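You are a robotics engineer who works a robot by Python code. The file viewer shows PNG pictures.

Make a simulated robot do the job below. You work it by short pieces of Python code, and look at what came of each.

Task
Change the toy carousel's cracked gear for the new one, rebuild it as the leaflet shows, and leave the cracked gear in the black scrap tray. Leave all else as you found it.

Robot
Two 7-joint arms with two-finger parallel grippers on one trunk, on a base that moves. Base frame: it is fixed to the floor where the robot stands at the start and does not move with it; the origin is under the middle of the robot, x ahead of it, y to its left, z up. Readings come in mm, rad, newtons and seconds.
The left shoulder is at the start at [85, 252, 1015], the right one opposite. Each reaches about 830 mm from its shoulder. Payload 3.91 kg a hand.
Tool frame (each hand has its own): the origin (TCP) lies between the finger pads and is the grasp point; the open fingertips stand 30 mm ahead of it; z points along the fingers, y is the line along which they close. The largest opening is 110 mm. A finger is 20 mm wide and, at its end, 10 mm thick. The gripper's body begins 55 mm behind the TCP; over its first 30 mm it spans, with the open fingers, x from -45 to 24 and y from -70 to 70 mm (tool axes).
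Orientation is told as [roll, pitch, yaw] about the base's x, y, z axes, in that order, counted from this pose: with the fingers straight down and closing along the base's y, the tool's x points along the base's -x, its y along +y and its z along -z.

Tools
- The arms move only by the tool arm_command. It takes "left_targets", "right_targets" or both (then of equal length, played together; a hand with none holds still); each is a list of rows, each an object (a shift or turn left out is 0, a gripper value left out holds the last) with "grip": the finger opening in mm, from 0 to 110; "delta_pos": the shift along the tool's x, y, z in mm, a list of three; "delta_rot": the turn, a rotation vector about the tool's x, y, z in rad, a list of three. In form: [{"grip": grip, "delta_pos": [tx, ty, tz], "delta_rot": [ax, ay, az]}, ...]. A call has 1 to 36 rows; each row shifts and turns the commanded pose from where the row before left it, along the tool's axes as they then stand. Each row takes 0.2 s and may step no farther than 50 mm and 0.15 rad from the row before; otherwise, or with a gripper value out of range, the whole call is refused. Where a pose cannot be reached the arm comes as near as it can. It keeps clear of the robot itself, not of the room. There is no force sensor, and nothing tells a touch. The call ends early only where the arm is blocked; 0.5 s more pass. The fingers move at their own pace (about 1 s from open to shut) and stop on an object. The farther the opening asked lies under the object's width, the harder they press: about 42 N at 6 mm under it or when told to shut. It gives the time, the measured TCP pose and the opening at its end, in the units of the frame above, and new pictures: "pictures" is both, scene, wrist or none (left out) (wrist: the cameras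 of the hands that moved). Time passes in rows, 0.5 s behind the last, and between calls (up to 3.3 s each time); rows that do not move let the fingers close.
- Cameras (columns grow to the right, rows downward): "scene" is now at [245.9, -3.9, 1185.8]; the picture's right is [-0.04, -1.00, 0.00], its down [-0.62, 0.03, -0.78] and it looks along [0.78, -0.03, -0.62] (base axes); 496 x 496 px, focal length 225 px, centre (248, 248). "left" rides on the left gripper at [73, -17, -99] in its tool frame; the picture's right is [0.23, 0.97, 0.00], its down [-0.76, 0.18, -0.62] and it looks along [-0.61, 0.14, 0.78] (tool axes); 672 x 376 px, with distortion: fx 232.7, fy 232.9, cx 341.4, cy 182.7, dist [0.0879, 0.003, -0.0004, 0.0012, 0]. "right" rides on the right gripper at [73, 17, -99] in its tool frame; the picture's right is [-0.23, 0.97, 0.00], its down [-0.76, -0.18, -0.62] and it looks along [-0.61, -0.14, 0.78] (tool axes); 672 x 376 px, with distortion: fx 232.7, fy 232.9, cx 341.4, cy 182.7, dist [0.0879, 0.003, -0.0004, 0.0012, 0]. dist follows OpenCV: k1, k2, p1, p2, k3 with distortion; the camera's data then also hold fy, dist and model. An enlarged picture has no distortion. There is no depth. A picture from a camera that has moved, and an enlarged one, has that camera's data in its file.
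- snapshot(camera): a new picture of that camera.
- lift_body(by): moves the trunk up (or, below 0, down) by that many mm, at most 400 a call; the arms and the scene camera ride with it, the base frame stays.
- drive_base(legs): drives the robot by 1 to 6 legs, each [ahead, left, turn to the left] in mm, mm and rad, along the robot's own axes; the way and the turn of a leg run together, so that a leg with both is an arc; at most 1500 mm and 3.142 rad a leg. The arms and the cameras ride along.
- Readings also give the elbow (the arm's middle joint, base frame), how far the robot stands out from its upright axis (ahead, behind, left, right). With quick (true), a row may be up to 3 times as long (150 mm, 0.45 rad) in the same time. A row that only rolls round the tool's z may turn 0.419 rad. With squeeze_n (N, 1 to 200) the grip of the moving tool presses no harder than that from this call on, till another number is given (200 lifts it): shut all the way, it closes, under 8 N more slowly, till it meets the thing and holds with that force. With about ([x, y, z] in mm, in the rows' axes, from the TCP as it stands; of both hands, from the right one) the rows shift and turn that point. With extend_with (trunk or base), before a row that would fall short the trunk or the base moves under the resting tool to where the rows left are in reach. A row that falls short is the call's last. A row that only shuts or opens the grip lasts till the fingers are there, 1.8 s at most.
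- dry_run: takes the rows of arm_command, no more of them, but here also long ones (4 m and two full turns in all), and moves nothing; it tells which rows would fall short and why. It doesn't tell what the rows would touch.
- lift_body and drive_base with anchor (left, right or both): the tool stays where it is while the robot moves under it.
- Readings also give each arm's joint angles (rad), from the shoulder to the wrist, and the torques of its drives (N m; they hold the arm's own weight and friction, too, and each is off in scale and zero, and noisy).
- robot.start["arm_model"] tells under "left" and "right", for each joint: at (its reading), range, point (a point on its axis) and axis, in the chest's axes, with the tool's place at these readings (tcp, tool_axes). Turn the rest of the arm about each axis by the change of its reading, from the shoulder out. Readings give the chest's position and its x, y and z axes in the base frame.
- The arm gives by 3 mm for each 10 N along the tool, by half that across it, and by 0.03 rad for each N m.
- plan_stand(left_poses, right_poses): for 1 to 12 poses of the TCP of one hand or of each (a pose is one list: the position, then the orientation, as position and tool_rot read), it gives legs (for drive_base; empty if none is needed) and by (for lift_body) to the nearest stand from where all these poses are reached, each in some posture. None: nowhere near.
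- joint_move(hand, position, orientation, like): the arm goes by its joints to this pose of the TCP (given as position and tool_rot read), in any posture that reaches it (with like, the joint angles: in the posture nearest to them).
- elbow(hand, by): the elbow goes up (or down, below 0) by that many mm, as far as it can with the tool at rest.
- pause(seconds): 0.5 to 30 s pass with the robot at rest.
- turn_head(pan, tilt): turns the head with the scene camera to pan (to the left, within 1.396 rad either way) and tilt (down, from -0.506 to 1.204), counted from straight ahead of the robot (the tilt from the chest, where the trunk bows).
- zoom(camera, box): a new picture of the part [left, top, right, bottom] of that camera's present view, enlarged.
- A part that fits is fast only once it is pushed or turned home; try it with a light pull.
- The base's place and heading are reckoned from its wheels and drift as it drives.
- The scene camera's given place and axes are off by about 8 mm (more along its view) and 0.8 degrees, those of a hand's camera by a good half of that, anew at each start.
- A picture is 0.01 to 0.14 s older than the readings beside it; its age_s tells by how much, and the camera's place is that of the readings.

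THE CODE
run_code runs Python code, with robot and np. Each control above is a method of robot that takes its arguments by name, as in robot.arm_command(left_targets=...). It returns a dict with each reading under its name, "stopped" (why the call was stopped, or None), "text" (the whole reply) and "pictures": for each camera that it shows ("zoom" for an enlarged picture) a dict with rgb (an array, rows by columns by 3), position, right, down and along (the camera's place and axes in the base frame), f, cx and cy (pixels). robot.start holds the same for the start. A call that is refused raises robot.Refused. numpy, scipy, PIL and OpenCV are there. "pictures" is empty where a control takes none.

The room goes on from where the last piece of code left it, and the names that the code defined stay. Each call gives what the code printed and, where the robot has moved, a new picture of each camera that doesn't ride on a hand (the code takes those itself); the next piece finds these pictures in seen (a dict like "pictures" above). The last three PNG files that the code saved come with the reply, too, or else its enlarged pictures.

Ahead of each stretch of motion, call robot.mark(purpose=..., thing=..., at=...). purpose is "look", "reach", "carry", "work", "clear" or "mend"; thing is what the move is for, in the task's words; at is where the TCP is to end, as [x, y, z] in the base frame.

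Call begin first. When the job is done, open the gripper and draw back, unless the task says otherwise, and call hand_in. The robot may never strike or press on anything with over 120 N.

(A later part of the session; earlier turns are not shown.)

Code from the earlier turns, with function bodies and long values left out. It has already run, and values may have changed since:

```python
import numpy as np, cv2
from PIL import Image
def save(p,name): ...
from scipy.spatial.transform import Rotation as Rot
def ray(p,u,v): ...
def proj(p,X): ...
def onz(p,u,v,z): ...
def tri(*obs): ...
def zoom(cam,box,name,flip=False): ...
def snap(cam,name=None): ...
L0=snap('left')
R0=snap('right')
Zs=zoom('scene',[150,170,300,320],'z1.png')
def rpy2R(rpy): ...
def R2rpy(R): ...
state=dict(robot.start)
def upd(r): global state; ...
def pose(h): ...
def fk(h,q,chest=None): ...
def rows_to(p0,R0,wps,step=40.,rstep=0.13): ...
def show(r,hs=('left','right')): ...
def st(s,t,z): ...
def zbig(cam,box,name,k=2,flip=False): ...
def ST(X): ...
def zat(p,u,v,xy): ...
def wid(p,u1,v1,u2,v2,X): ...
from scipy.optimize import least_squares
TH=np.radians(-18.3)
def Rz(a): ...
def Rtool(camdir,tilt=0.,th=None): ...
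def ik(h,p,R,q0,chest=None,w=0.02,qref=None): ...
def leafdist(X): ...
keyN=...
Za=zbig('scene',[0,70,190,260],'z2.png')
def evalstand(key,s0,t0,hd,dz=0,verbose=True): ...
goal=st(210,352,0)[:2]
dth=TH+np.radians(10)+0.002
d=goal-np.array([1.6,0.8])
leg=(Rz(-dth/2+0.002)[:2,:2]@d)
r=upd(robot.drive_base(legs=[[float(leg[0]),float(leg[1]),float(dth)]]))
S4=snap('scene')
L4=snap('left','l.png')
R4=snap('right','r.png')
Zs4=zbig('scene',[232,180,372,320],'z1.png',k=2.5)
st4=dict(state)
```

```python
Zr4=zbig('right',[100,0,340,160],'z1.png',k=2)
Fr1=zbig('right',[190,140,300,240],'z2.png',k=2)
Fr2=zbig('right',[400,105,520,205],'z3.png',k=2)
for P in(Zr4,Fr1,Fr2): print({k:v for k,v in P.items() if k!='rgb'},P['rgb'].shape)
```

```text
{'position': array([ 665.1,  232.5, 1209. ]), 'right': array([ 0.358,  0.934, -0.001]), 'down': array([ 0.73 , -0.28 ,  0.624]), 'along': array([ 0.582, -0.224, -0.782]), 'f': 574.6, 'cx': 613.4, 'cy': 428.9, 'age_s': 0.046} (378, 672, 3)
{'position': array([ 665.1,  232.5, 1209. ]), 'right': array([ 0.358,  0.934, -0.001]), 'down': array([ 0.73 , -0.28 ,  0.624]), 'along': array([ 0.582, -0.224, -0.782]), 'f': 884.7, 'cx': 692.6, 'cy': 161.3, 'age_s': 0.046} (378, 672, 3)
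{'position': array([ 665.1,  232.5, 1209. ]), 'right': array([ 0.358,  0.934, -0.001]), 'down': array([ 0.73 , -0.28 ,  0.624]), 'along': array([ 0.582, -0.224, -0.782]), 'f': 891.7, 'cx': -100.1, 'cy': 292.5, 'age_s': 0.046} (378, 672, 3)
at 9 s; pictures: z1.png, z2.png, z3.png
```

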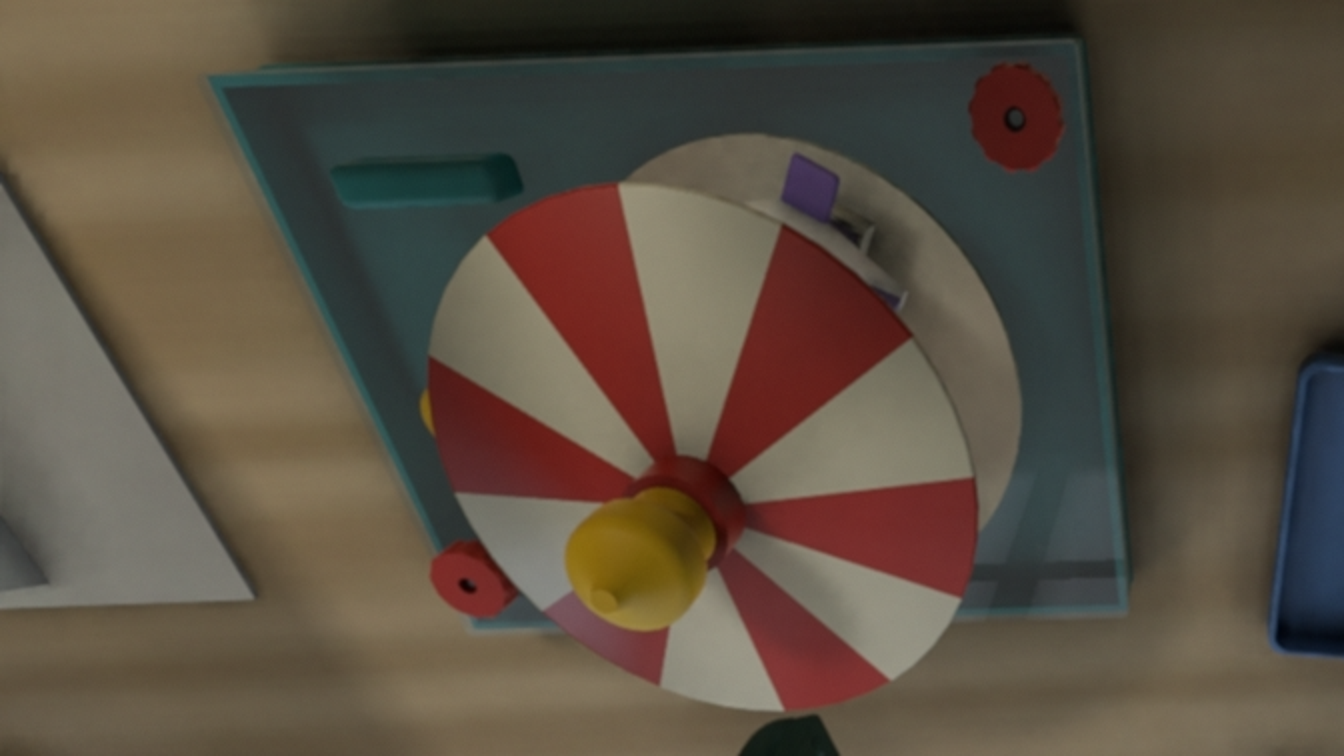

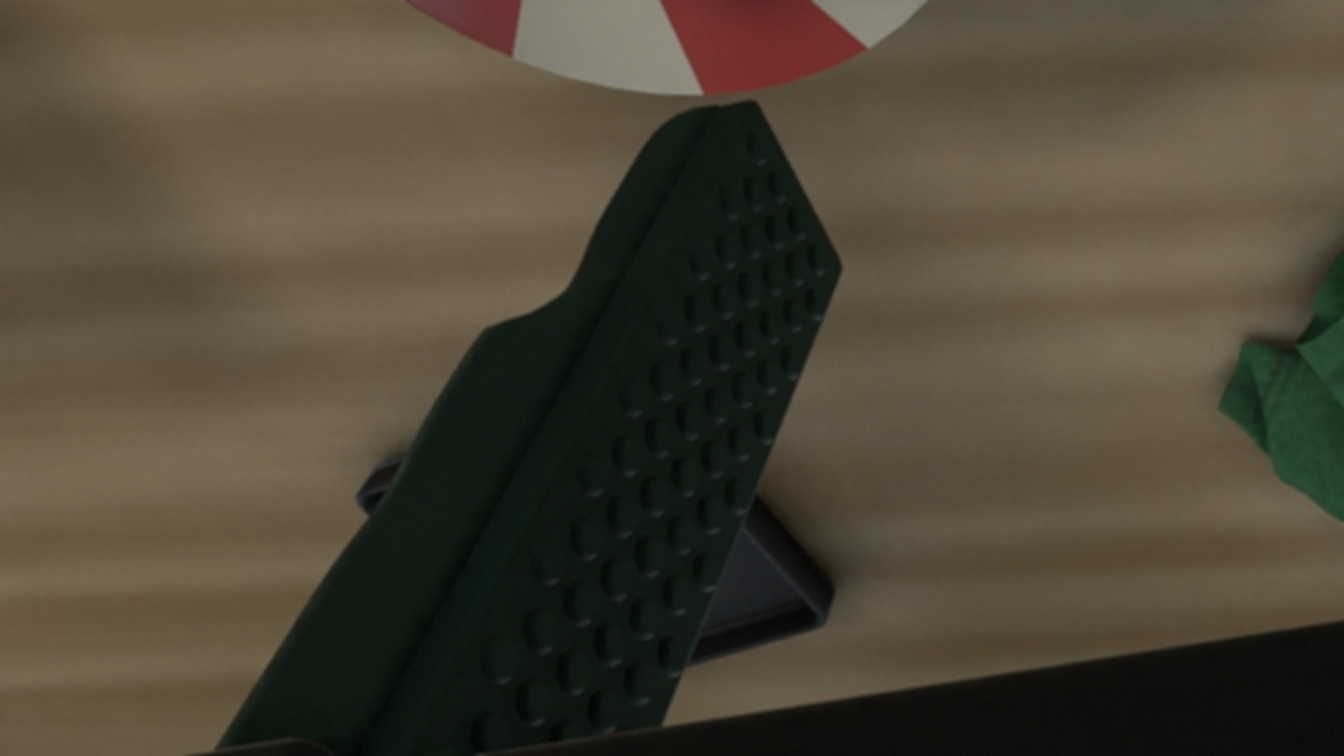

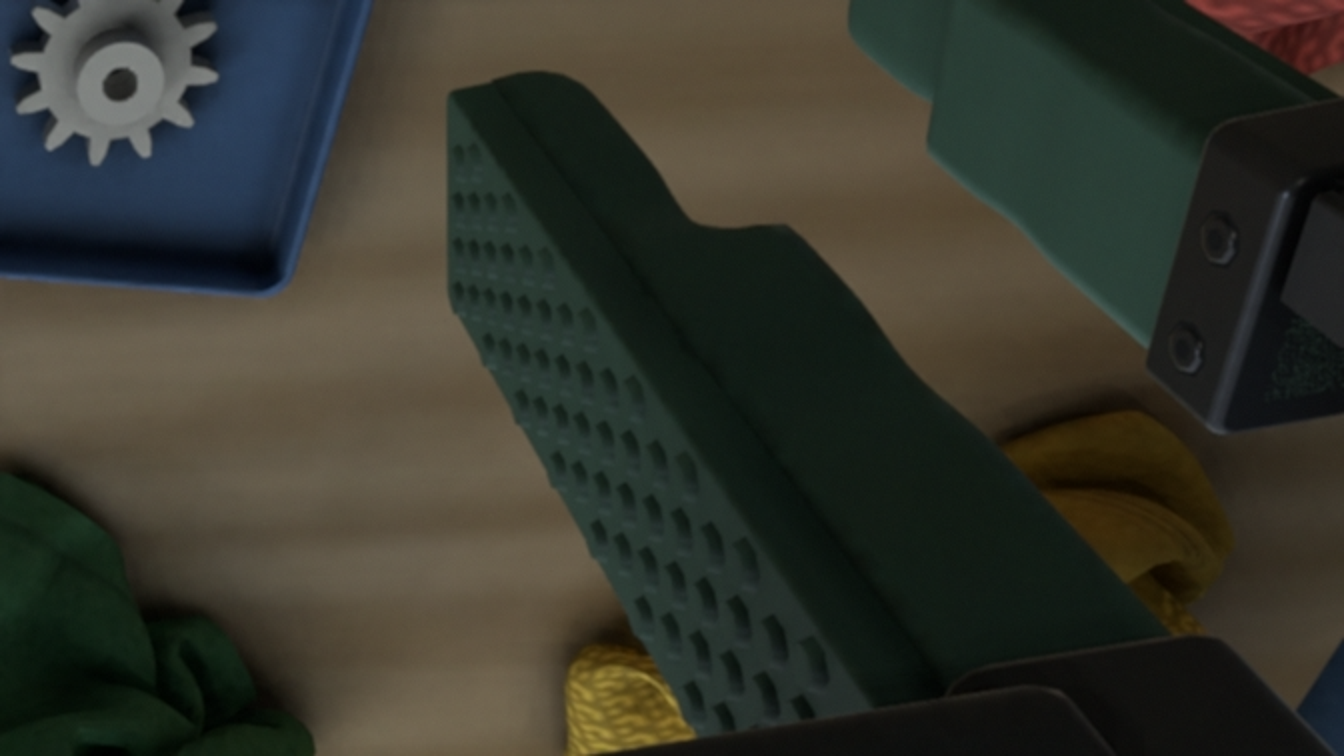

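```python
Fl1=zbig('left',[165,75,285,175],'z1.png',k=2)
Fl2=zbig('left',[390,145,490,235],'z2.png',k=2)
Zs4b=zbig('scene',[155,195,245,285],'z3.png',k=2)
```

```text
at 9 s; pictures: z1.png, z2.png, z3.png
```

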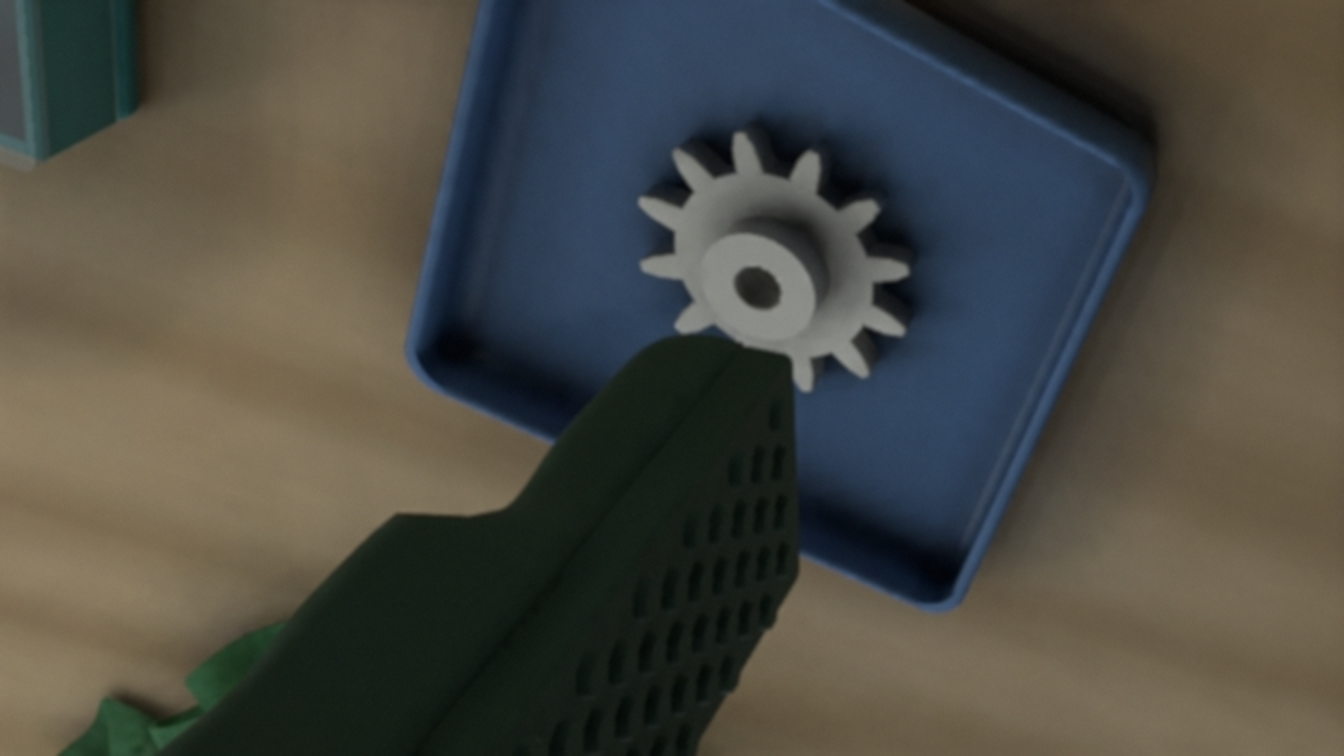

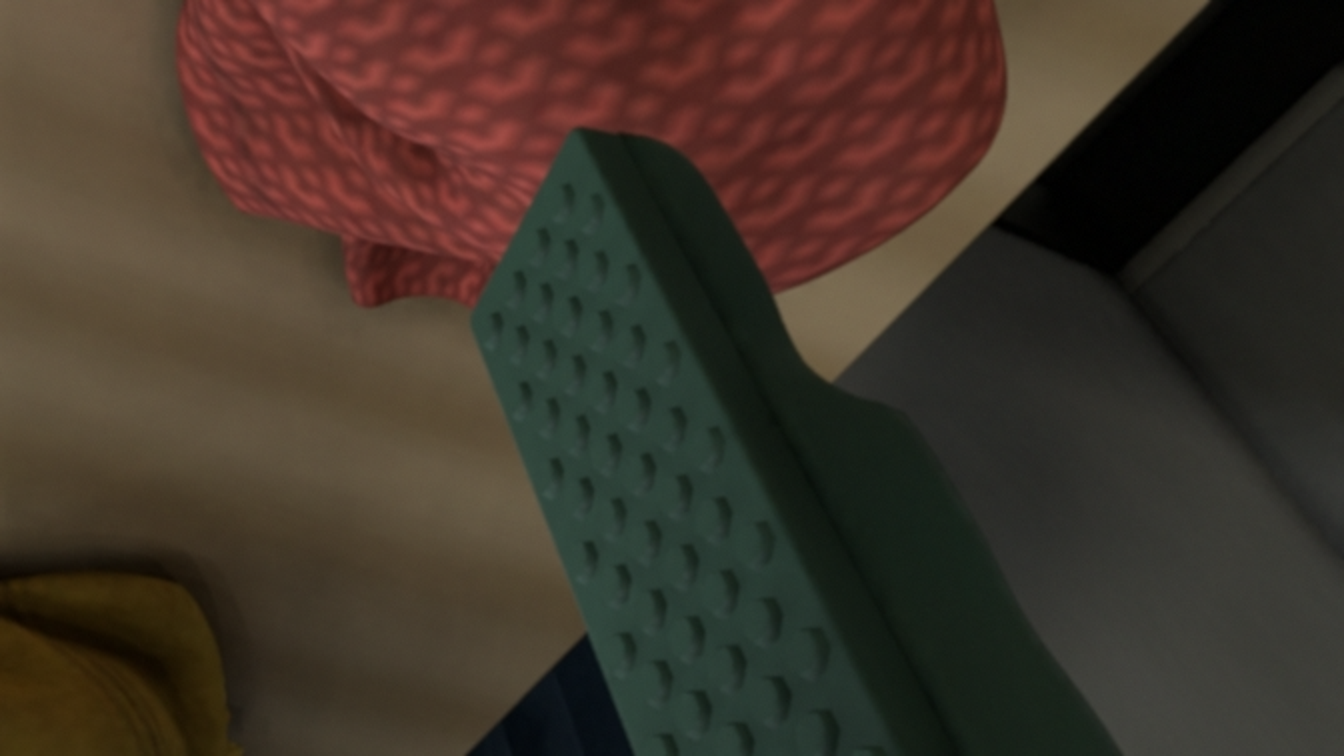

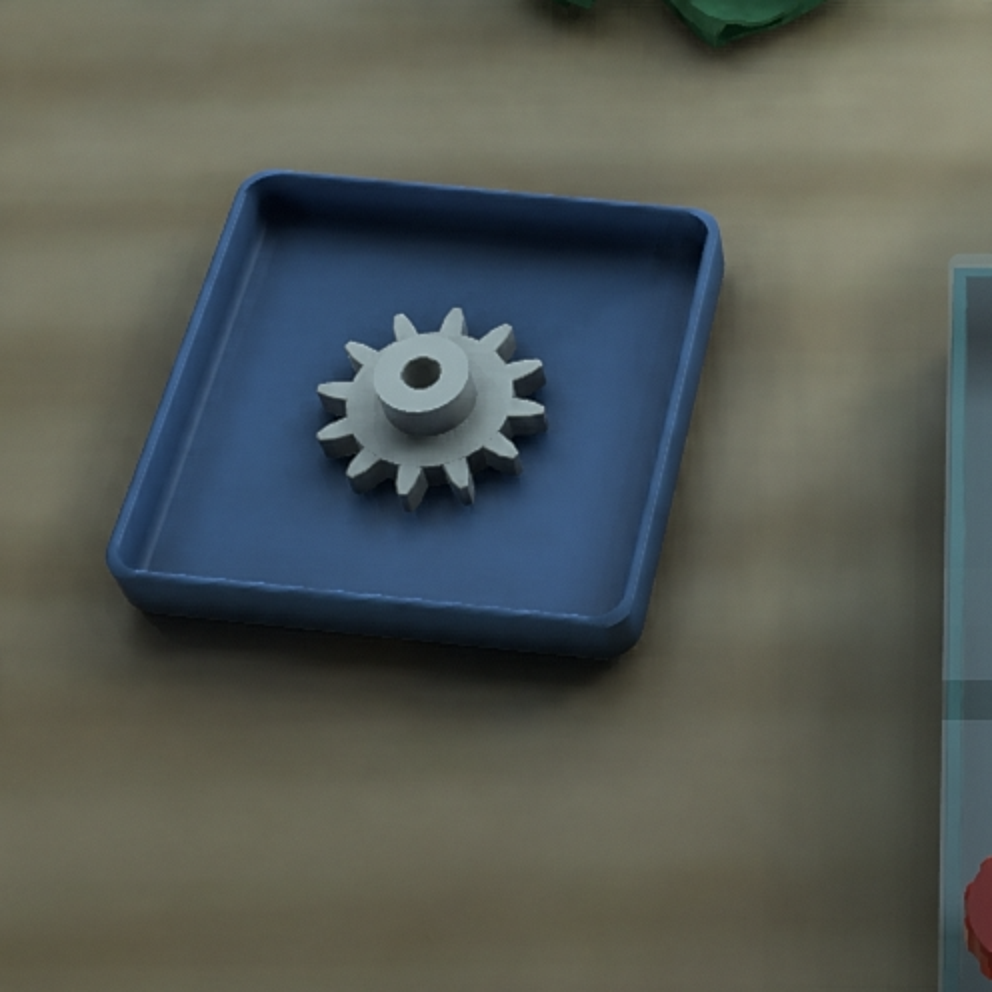

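```python
Fs1=zbig('scene',[85,130,165,210],'z1.png',k=2)
Fs2=zbig('scene',[215,95,295,175],'z2.png',k=2)
Zl4=zbig('left',[0,0,170,100],'z3.png',k=2)
def tool2w(s,h,x): return np.array(s[h+'_position'])+rpy2R(s[h+'_tool_rot'])@np.array(x,float)
for nm,P,h in(('Fs1',Fs1,'left'),('Fs1',Fs1,'right'),('Fs2',Fs2,'right'),('Fr1',Fr1,'right'),('Fr2',Fr2,'right'),('Fl1',Fl1,'left'),('Fl2',Fl2,'left')):
    print(nm,h,[(x,y,(proj(P,tool2w(st4,h,[x,y,30]))*2).round().tolist()) for x in(10,-10) for y in(55,-55)])
```

```text
Fs1 left [(10, 55, [-589.0, 1196.0]), (10, -55, [415.0, 1048.0]), (-10, 55, [-541.0, 1063.0]), (-10, -55, [431.0, 924.0])]
Fs1 right [(10, 55, [883.0, 564.0]), (10, -55, [2044.0, 412.0]), (-10, 55, [885.0, 425.0]), (-10, -55, [2004.0, 284.0])]
Fs2 right [(10, 55, [-729.0, 998.0]), (10, -55, [432.0, 846.0]), (-10, 55, [-727.0, 859.0]), (-10, -55, [392.0, 718.0])]
Fr1 right [(10, 55, [2080.0, -211.0]), (10, -55, [741.0, 74.0]), (-10, 55, [2077.0, 18.0]), (-10, -55, [839.0, 259.0])]
Fr2 right [(10, 55, [500.0, 47.0]), (10, -55, [-850.0, 335.0]), (-10, 55, [497.0, 278.0]), (-10, -55, [-751.0, 521.0])]
Fl1 left [(10, 55, [2205.0, 571.0]), (10, -55, [854.0, 283.0]), (-10, 55, [2105.0, 757.0]), (-10, -55, [855.0, 513.0])]
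Fl2 left [(10, 55, [594.0, 53.0]), (10, -55, [-888.0, -263.0]), (-10, 55, [484.0, 257.0]), (-10, -55, [-887.0, -11.0])]
at 9 s; pictures: z1.png, z2.png, z3.png
```

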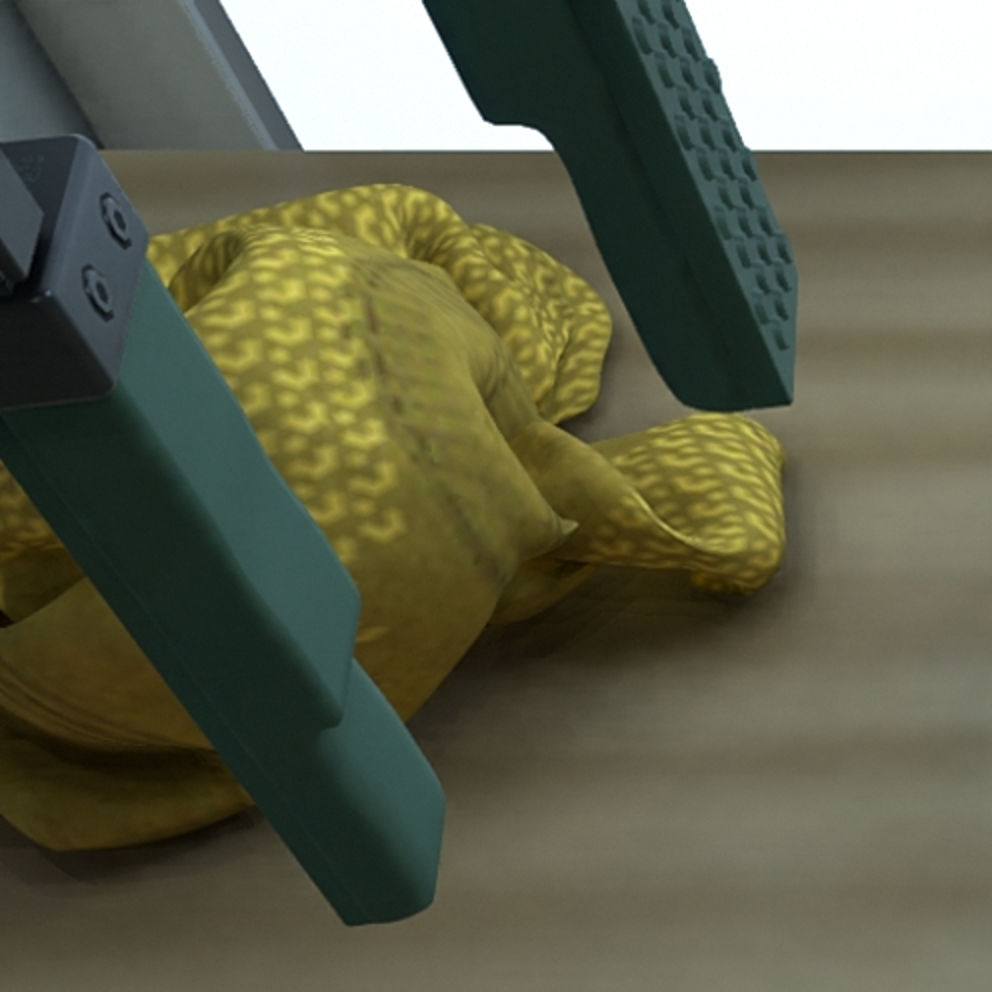

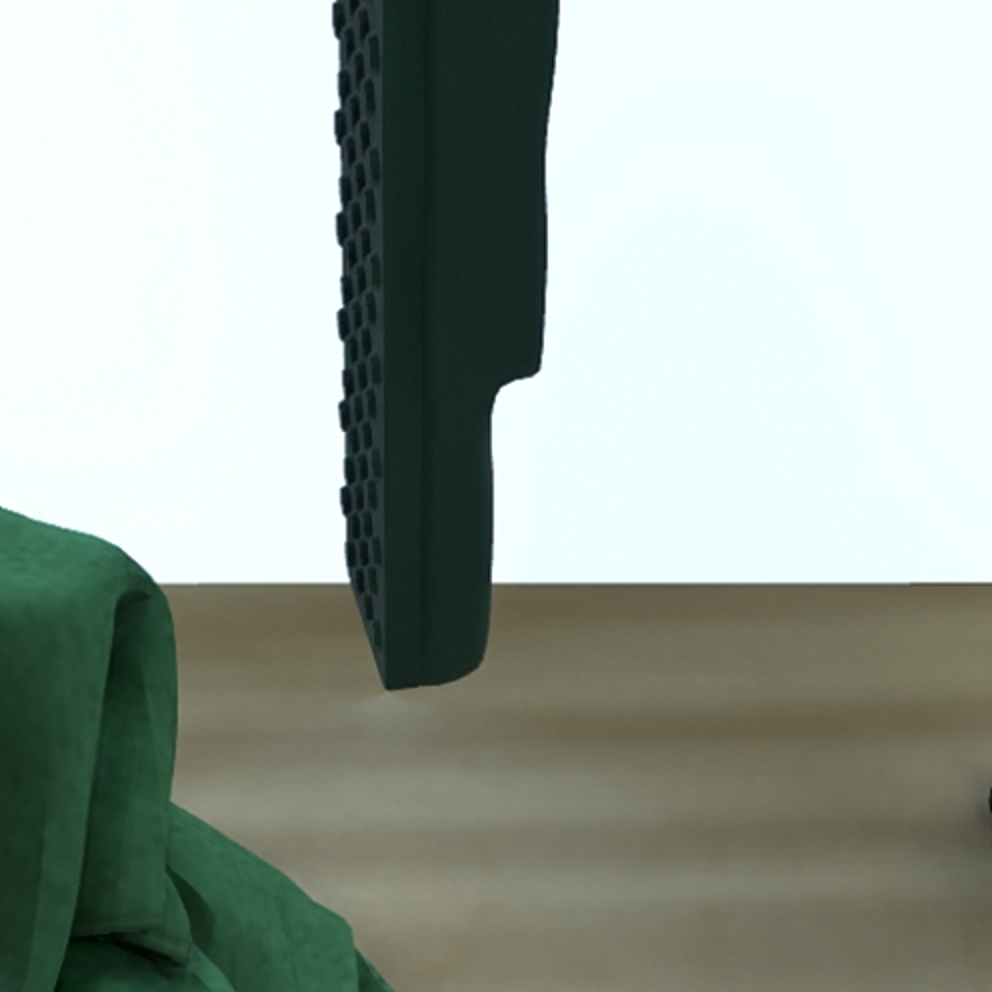

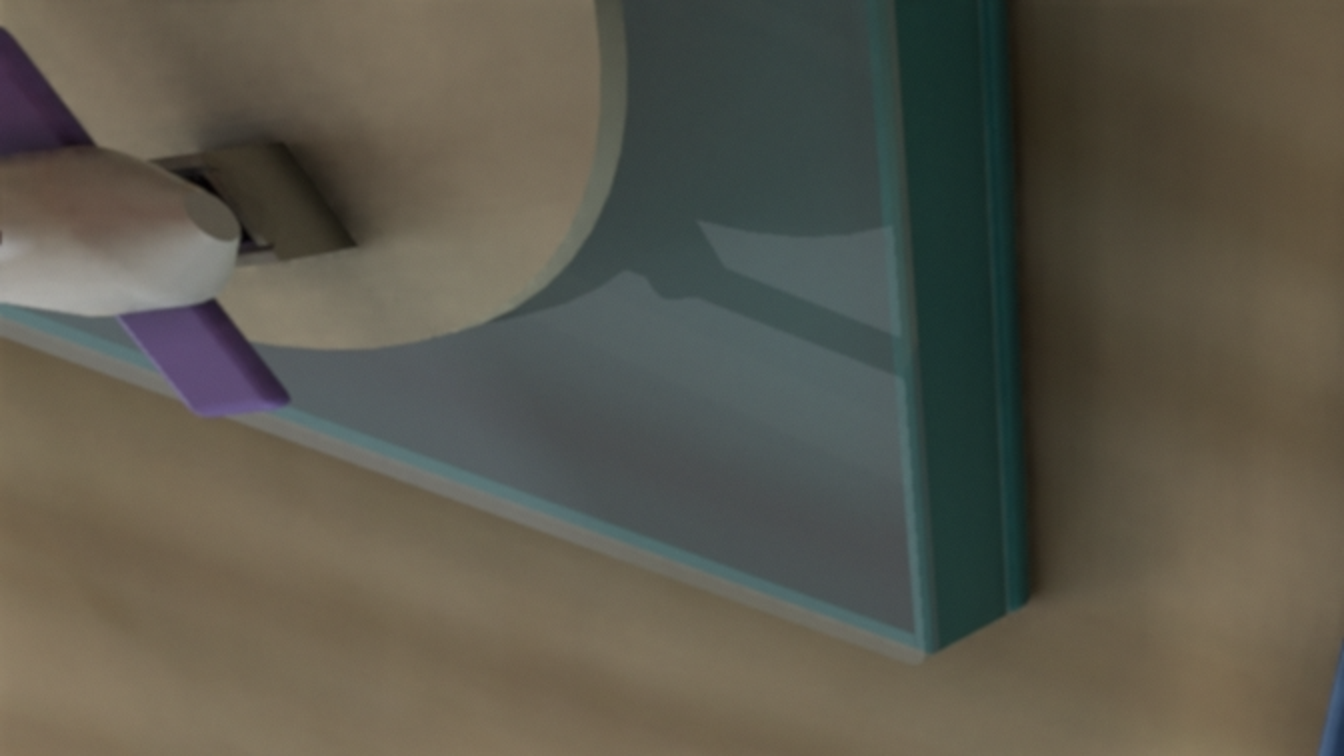

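```python
CAL={c:np.zeros(6) for c in('scene','left','right')}
def corr(P,cam,e=None,view=None):
    e=CAL[cam] if e is None else e
    A=np.stack([P['right'],P['down'],P['along']],1); U,_,Vt=np.linalg.svd(A); A=U@Vt
    pos=np.array(P['position'])+A@e[:3]; B=A@Rot.from_rotvec(e[3:]).as_matrix()
    if view is not None:
        c,v=view; Q=Rot.from_rotvec(v[3:]).as_matrix(); pos=c+Q@(pos-c)+v[:3]; B=Q@B
    Q=dict(P); Q.update(position=pos,right=B[:,0],down=B[:,1],along=B[:,2]); return Q
OBS=[]   # (cam, viewid, P, u, v, name, sigma_px)
VIEWS={} # viewid -> (hand or 'scene', state)
def add(cam,vid,s,P,k,pts,sig=1.5):
    VIEWS[(cam,vid)]=dict(s)
    P={a:b for a,b in P.items() if a!='rgb'}
    for nm,(u,v) in pts.items(): OBS.append((cam,vid,P,u/k,v/k,nm,sig/k))
rimS=[(505,142),(664,174),(796,260),(871,387),(860,523),(750,638),(576,682),(388,636),(252,526),(202,386),(241,261),(354,171)]
rimR=[(784,710),(660,686),(545,611),(455,492),(429,356),(487,237),(619,184),(783,226),(912,338),(975,478),(961,598),(891,680)]
add('scene',4,st4,Zs4,2.5,{**{('rim',i):x for i,x in enumerate(rimS)},'tip':(603,150),'nutL':(150,859),'nutR':(979,381),'wBL':(84,345),'wFR':(1178,955),'wFL':(75,959),'knob':(918,549)},2)
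add('right',4,st4,Zr4,2,{**{('rim',i):x for i,x in enumerate(rimR)},'tip':(603,600),'nutL':(1015,118),'nutR':(468,585),'wBL':(1127,613),'wFR':(209,76),'wFL':(1082,39)},2)
add('scene',4,st4,Fs1,2,{('f','right',10,1):(792,405),('f','left',10,-1):(346,926)},3)
add('scene',4,st4,Fs2,2,{('f','right',10,-1):(387,689)},3)
add('right',4,st4,Fr1,2,{('f','right',10,-1):(756,101),('f','right',-10,-1):(842,267)},2.5)
add('right',4,st4,Fr2,2,{('f','right',10,1):(449,96),('f','right',-10,1):(450,308),'ngear':(120,84)},2.5)
add('left',4,st4,Fl1,2,{('f','left',10,-1):(790,357),('f','left',-10,-1):(798,574),'ngear':(757,287)},2.5)
add('left',4,st4,Fl2,2,{('f','left',10,1):(575,129),('f','left',-10,1):(471,320)},2.5)
add('left',4,st4,Zl4,2,{'wBL':(932,653)},3)
add('scene',4,st4,Zs4b,2,{'wBL':(953,267),'ngear':(421,372)},2)
PTS={}; RIM=np.array([750,70,890,76,0.]); FING=np.array([0.5,0.,0.]); VOFF={}
def rimpt(r,i): a=r[4]-i*np.pi/6; return np.array([r[0]+r[3]*np.cos(a),r[1]+r[3]*np.sin(a),r[2]])
def BA(verbose=True):
    global RIM,FING
    names=sorted({o[5] for o in OBS if isinstance(o[5],str)})
    for nm in names:
        if nm not in PTS:
            ob=[(corr(o[2],o[0]),o[3],o[4]) for o in OBS if o[5]==nm]
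            PTS[nm]=tri(*ob)[0] if len({(o[0],o[1]) for o in OBS if o[5]==nm})>1 else onz(*ob[0],810)
    vs=sorted({(o[0],o[1]) for o in OBS}); cams=['scene','left','right']
    x0=np.r_[np.concatenate([CAL[c] for c in cams]),RIM,FING,np.concatenate([PTS[m] for m in names]),np.concatenate([VOFF.get(v,np.zeros(6)) for v in vs])]
    sg={'scene':[5,5,8,.009,.009,.009],'left':[3,3,4,.005,.005,.005],'right':[3,3,4,.005,.005,.005]}
    def un(x):
        C={c:x[6*i:6*i+6] for i,c in enumerate(cams)}; k=26
        Pn={m:x[k+3*i:k+3*i+3] for i,m in enumerate(names)}; k+=3*len(names)
        return C,x[18:23],x[23:26],Pn,{v:x[k+6*i:k+6*i+6] for i,v in enumerate(vs)}
    groups={}
    for o in OBS: groups.setdefault((o[0],o[1],id(o[2])),[]).append(o)
    def f(x,detail=False):
        C,rim,fg,Pn,V=un(x); out=[]; det=[]
        for (cam,vid,_),os_ in groups.items():
            s=VIEWS[(cam,vid)]; P=os_[0][2]
            c=np.array(P['position']) if cam=='scene' else np.array(s[cam+'_position'])
            Q=corr(P,cam,C[cam],(c,V[(cam,vid)])); X=[]
            for o in os_:
                nm=o[5]
                if isinstance(nm,str): X.append(Pn[nm])
                elif nm[0]=='rim': X.append(rimpt(rim,nm[1]))
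                else:
                    h=nm[1]; w=tool2w(s,h,[np.sign(nm[2])*(10+fg[2]),nm[3]*(s[h+'_grip_width']/2+fg[0]),30+fg[1]])
                    if (h,vid) in V:
                        v=V[(h,vid)]; cc=np.array(s[h+'_position']); w=cc+Rot.from_rotvec(v[3:]).apply(w-cc)+v[:3]
                    X.append(w)
            uv=np.atleast_2d(proj(Q,X)); e=(uv-np.array([[o[3],o[4]] for o in os_]))/np.array([[o[6]] for o in os_])
            out.append(e.ravel()); det+=[(cam,vid,o[5],ee.round(1)) for o,ee in zip(os_,e)]
        if detail: return det
        out+=[C[c]/sg[c] for c in cams]+[(fg-[0.5,0,0])/[0.7,0.5,0.5]]+[V[v]/[.3,.3,.3,.001,.001,.001] for v in vs]
        out+=[(Pn[m]-PTS[m])/300 for m in names]
        return np.concatenate(out)
    s=least_squares(f,x0,x_scale='jac',loss='soft_l1',f_scale=2.5)
    C,RIM,FING,Pn,V=un(s.x); CAL.update(C); PTS.update(Pn); VOFF.update(V)
    cov=np.linalg.pinv(s.jac.T@s.jac); sd=np.sqrt(np.diag(cov)); SC,Sr,Sf,SP,_=un(sd)
    if verbose:
        print('cost',round(s.cost,1),'n',len(s.fun)-len(s.x))
        for c in cams: print(c,C[c][:3].round(1),np.degrees(C[c][3:]).round(2),'+-',SC[c][:3].round(1),np.degrees(SC[c][3:]).round(2))
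        print('rim',RIM.round(2),Sr.round(2),'fing',FING.round(2),Sf.round(2))
        for m in names: print(m,Pn[m].round(1),'+-',SP[m].round(1),'st',ST(Pn[m]))
        print('bad',[d for d in f(s.x,True) if np.abs(d[3]).max()>2.5])
X=onz(Zs4,505/2.5,142/2.5,890); RIM[4]=np.arctan2(X[1]-70,X[0]-750)
BA()
```

```text
cost 24.4 n 101
scene [ 4.5 11.1  5.2] [-0.21  0.16 -0.13] +- [1.1 1.1 1.3] [0.17 0.2  0.14]
left [ 3.  -5.6  2.7] [ 0.01 -0.08  0.17] +- [0.7 0.6 0.8] [0.2  0.24 0.09]
right [ 0.9 -1.1 -8.8] [-0.07  0.2  -0.18] +- [0.6 0.6 0.8] [0.16 0.18 0.1 ]
rim [721.6   55.68 892.55  74.53  -0.33] [0.89 1.46 1.94 0.53 0.  ] fing [ 0.64 -0.11 -0.42] [0.24 0.5  0.1 ]
knob [696.5 -60.1 804.3] +- [107.2 153.9 234.2] st [680.1 161.6 804.3]
ngear [860.4 247.2 782.5] +- [1.9 0.9 3.1] st [739.2 504.8 782.5]
nutL [676.3 162.2 811.5] +- [1.  1.  3.1] st [591.1 366.4 811.5]
nutR [ 736.8 -101.3  809.8] +- [1.7 3.8 4.1] st [731.4 135.2 809.8]
tip [721.   56.3 967.2] +- [0.9 1.4 1.6] st [666.9 279.8 967.2]
wBL [843.9 123.3 790.5] +- [1.9 1.6 3.3] st [762.5 382.  790.5]
wFL [666.2 185.5 790.7] +- [1.  0.9 3.5] st [574.3 385.3 790.7]
wFR [579.7 -68.5 789.1] +- [1.4 3.1 3.9] st [571.9 117.  789.1]
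bad []
at 9 s; pictures: none, as the robot has not moved
```

```python
def circ(c,r,z,N=90):
    a=np.linspace(0,2*np.pi,N+1); return np.stack([c[0]+r*np.cos(a),c[1]+r*np.sin(a),np.full(N+1,z,float)],1)
def overlay(P,curves,name,k=2,crop=None,gain=1.0,dots=False):
    im=np.array(Image.fromarray(P['rgb']).resize((int(P['rgb'].shape[1]*k),int(P['rgb'].shape[0]*k)),Image.BICUBIC))
    im=np.clip(im.astype(float)*gain,0,255).astype(np.uint8)
    cols=[(0,255,255),(255,0,255),(0,255,0),(255,255,0),(80,120,255),(255,128,0)]
    for i,X in enumerate(curves):
        uv=np.atleast_2d(proj(P,X))*k-0.5
        if len(uv)==1: cv2.drawMarker(im,tuple(int(round(a)) for a in uv[0]),cols[i%6],cv2.MARKER_CROSS,14,1)
        elif dots:
            for q in uv[::2]: cv2.circle(im,tuple((q*16).round().astype(int)),16,cols[i%6],-1,cv2.LINE_AA,4)
        else: cv2.polylines(im,[(uv*16).round().astype(np.int32)],False,cols[i%6],1,cv2.LINE_AA,4)
    if crop: im=im[crop[1]:crop[3],crop[0]:crop[2]]
    Image.fromarray(im).save(name)
Zc=corr(Zs,'scene')
# old oblique picture: locate the axis there from the tip height
A0=onz(Zc,588/3,172/3,967.2); print(A0)
for nm,(u,v) in dict(rimfront=(570,636)).items(): X=onz(Zc,u/3,v/3,892.5); print(np.linalg.norm(X[:2]-A0[:2]))
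overlay(Zc,[circ(A0,75,892.5),circ(A0,14,908),circ(A0,14,921),circ(A0,15,939),circ(A0,15,950),circ(A0,11,921),circ(A0,75,803),circ(A0,14,803),circ(A0,14,826)],'z1.png',k=3,dots=True,crop=(250,100,1000,1000))
AX=np.array([721.3,56.0])
overlay(corr(Zs4,'scene'),[circ(AX,75,892.5),circ(AX,14,908),circ(AX,14,921),circ(AX,15,939),circ(AX,15,950),circ(AX,11,921),circ(AX,75,803),circ(PTS['nutL'],13,811),circ(PTS['nutR'],13,810)],'z2.png',k=2.5,dots=True)
```

```text
[717.13   56.521 967.2  ]
72.97113662741137
at 9 s; pictures: z1.png, z2.png
```

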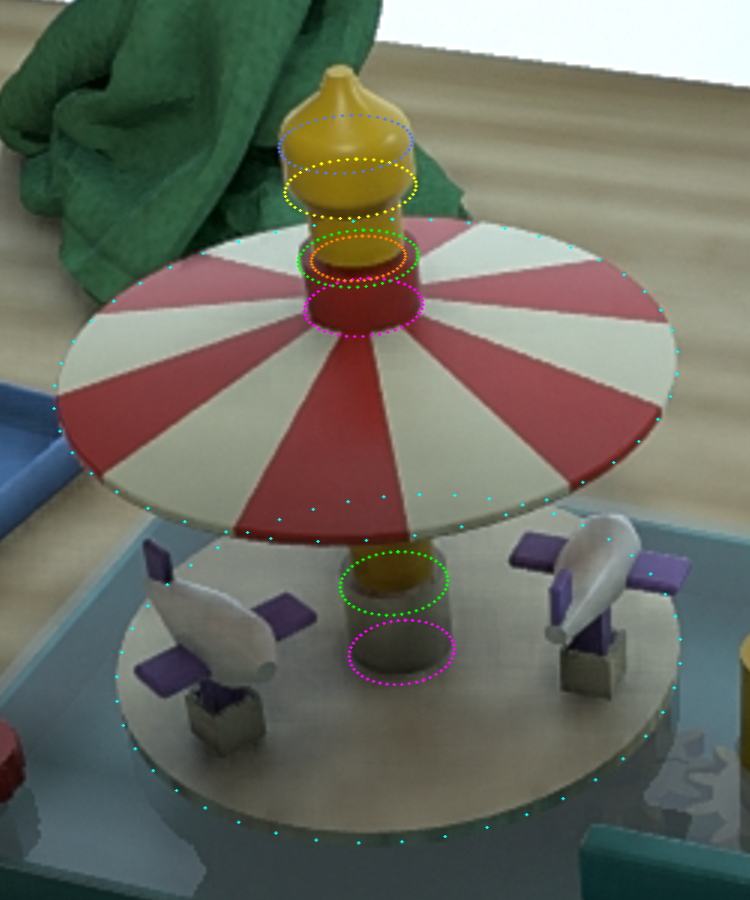

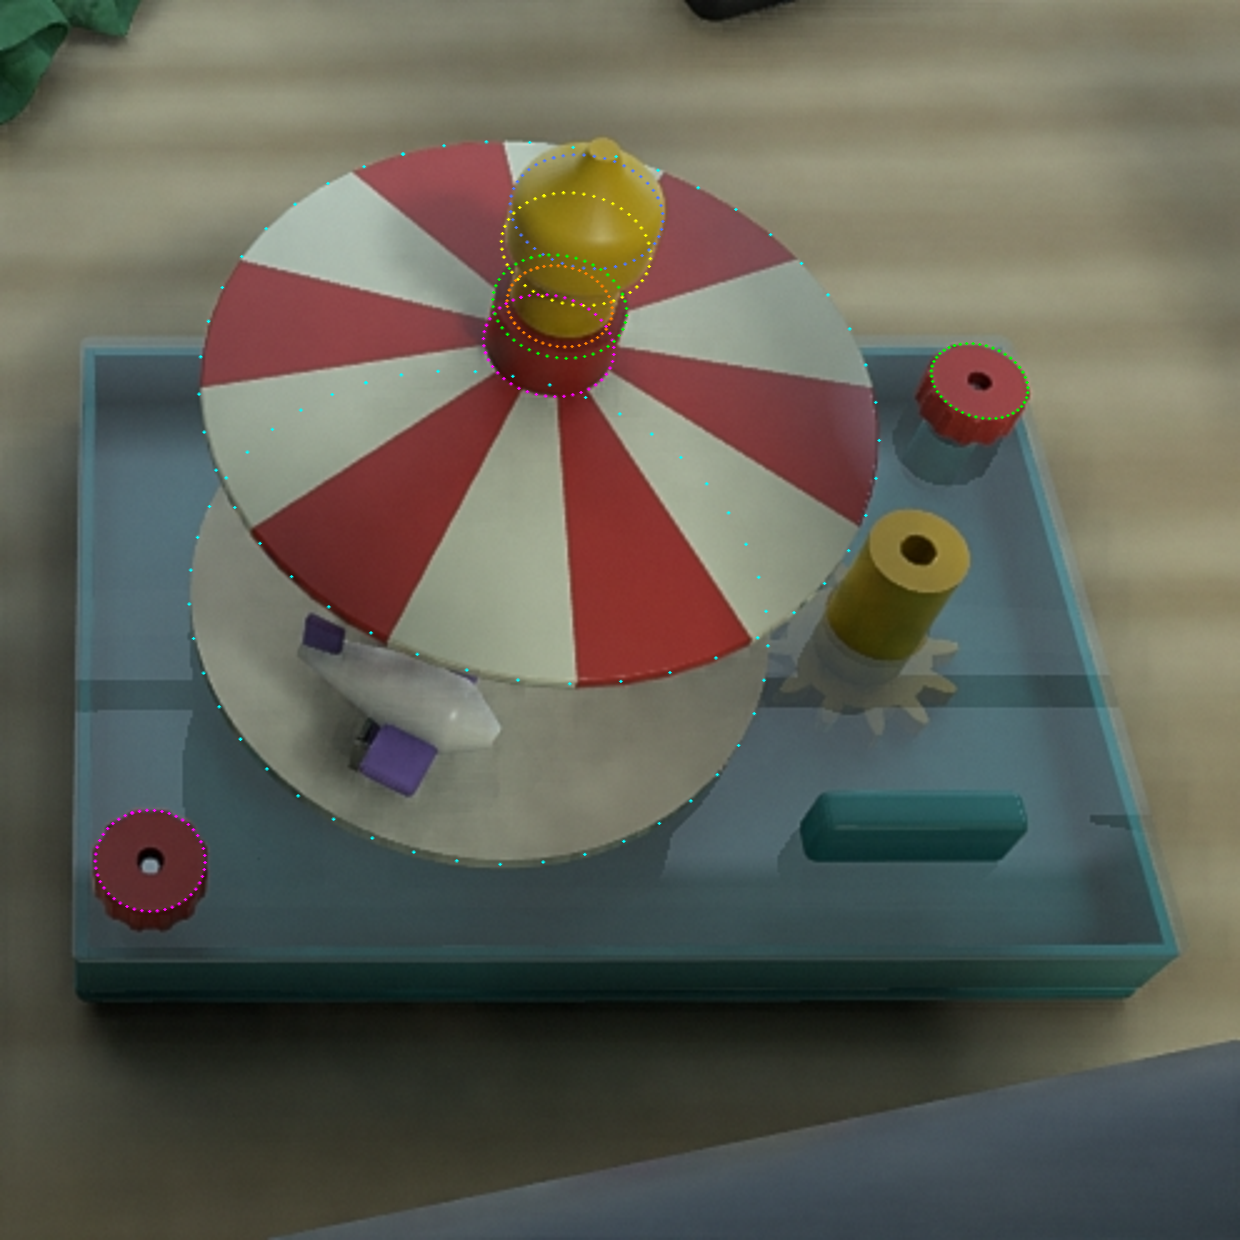

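```python
LOG=[]
def go(h,wps,pictures='none',dry=False,start=None,**kw):
    p,R=pose(h) if start is None else start
    rows,pe,Re=rows_to(p,R,wps)
    assert len(rows)<=36,len(rows)
    t=robot.dry_run(**{h+'_targets':rows})['text']
    if dry or not t.startswith('every row'):
        print('DRY',len(rows),t); 
        if dry: return None
        raise RuntimeError('not in reach')
    r=upd(robot.arm_command(**{h+'_targets':rows},pictures=pictures,**kw))
    P,Rm=pose(h); LOG.append((h,pe,Re,P,Rm))
    print(len(rows),'rows; t',r['time'],'err',(P-pe).round(1),'rot',Rot.from_matrix(Rm@Re.T).as_rotvec().round(4)); show(r,(h,))
    print('   elbow st',ST(np.array(state[h+'_elbow'])),'leaf',round(leafdist(np.array(state[h+'_elbow']))),'chest',state['chest position'])
    return r
def P3(xy,z): return np.array([xy[0],xy[1],z],float)
robot.mark(purpose='reach',thing='finial',at=[721,56,964])
r=go('right',[dict(p=P3(AX,1018),R=Rtool(140),grip=54,step=30)])
st5=dict(state); R5=snap('right','r.png')
Zr5=zbig('right',[190,0,490,200],'z1.png',k=2)
```

```text
7 rows; t 11.2 err [-0.9 -2.   3.4] rot [ 0.001 -0.002  0.002]
right [ 720.4   54.  1021.4] [ 0.002  0.    -1.016] grip 54.5 q [ 2.33  0.72 -1.54  2.02 -1.32  1.66 -0.95] elb [ 578. -215. 1172.]
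   elbow st [ 616.1  -22.7 1172.2] leaf 182 chest [361.0, 265.9, 1117.5]
at 11 s; pictures: scene, r.png, z1.png
```

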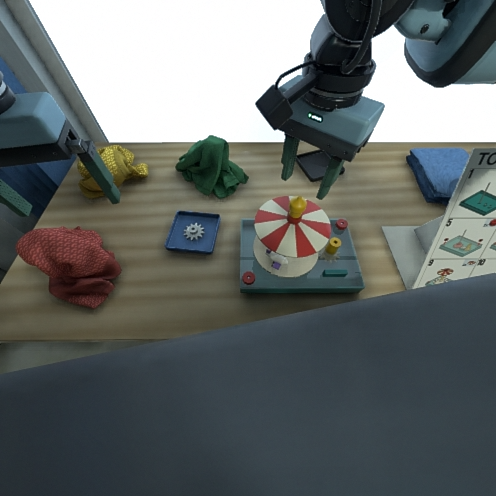

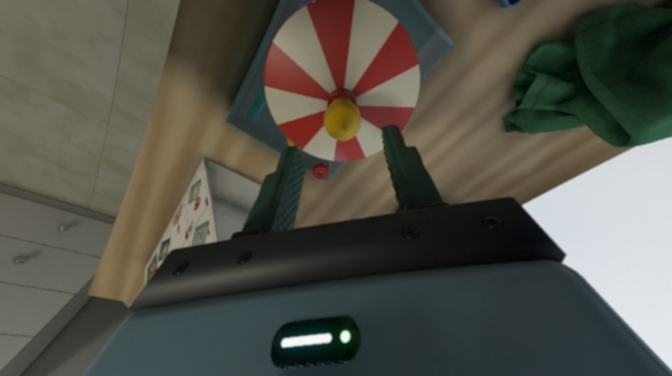

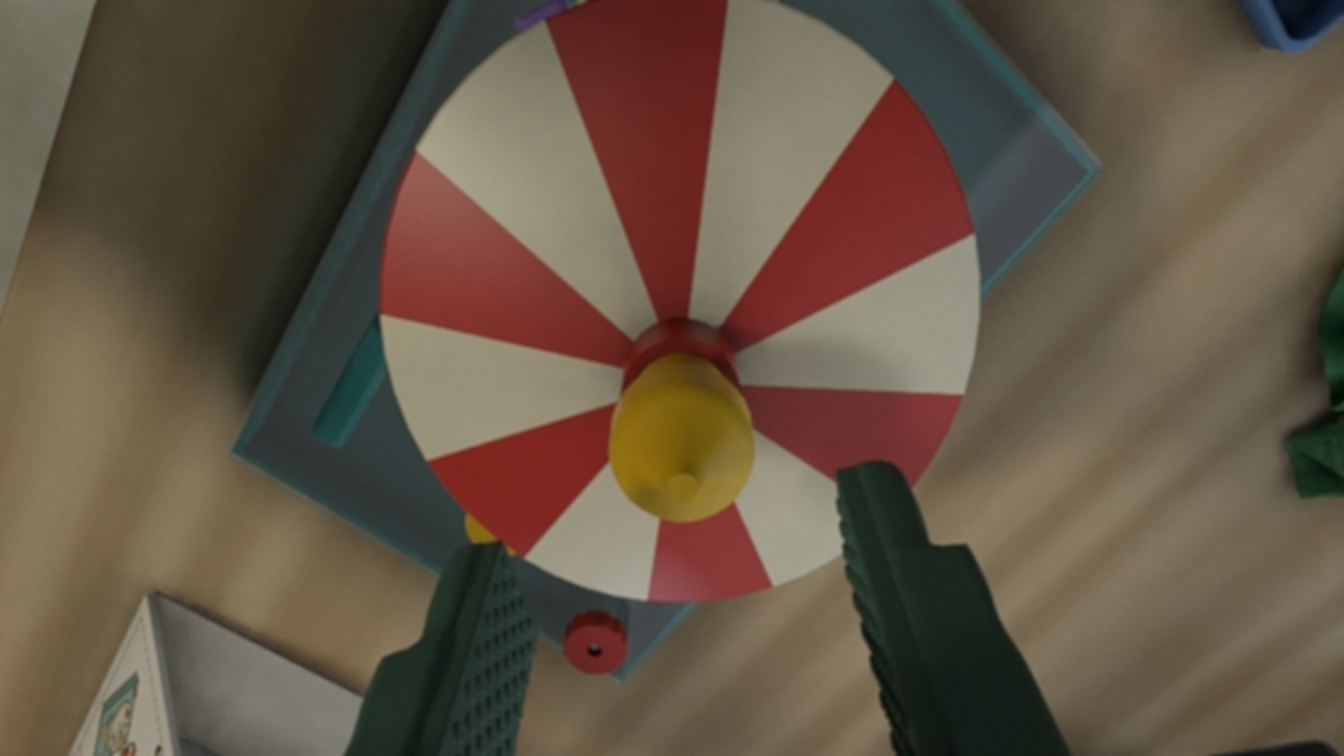

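```python
def camA(P):
    A=np.stack([P['right'],P['down'],P['along']],1); U,_,Vt=np.linalg.svd(A); return U@Vt
MOUNT={}
for h,lst in(('left',[(robot.start,L0),(st4,L4)]),('right',[(robot.start,R0),(st4,R4),(st5,R5)])):
    for s,P in lst:
        Rt=rpy2R(s[h+'_tool_rot']); print(h,Rt.T@(P['position']-np.array(s[h+'_position'])),(Rt.T@camA(P)).round(4).tolist())
print(robot.snapshot(camera='right').keys())
print(robot.dry_run(right_targets=[dict(delta_pos=[0,0,1])]).keys())
```

```text
left [  74.216  -15.726 -100.084] [[0.2264, -0.7616, -0.6072], [0.974, 0.1773, 0.1409], [0.0004, -0.6233, 0.782]]
left [ 73.424 -17.351 -99.909] [[0.2272, -0.7605, -0.6083], [0.9738, 0.177, 0.1425], [-0.0007, -0.6248, 0.7808]]
right [ 73.283  16.672 -99.183] [[-0.2276, -0.762, -0.6063], [0.9738, -0.1771, -0.1429], [0.0015, -0.6229, 0.7823]]
right [ 72.53   15.942 -99.968] [[-0.2274, -0.7613, -0.6073], [0.9738, -0.1762, -0.1438], [0.0025, -0.6241, 0.7814]]
right [ 74.021  17.248 -99.366] [[-0.2291, -0.7606, -0.6074], [0.9734, -0.1805, -0.1411], [-0.0023, -0.6236, 0.7818]]
dict_keys(['stopped', 'text', 'taken', 'pictures'])
dict_keys(['stopped', 'text', 'every row is in reach', 'pictures'])
at 11 s; pictures: scene
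```

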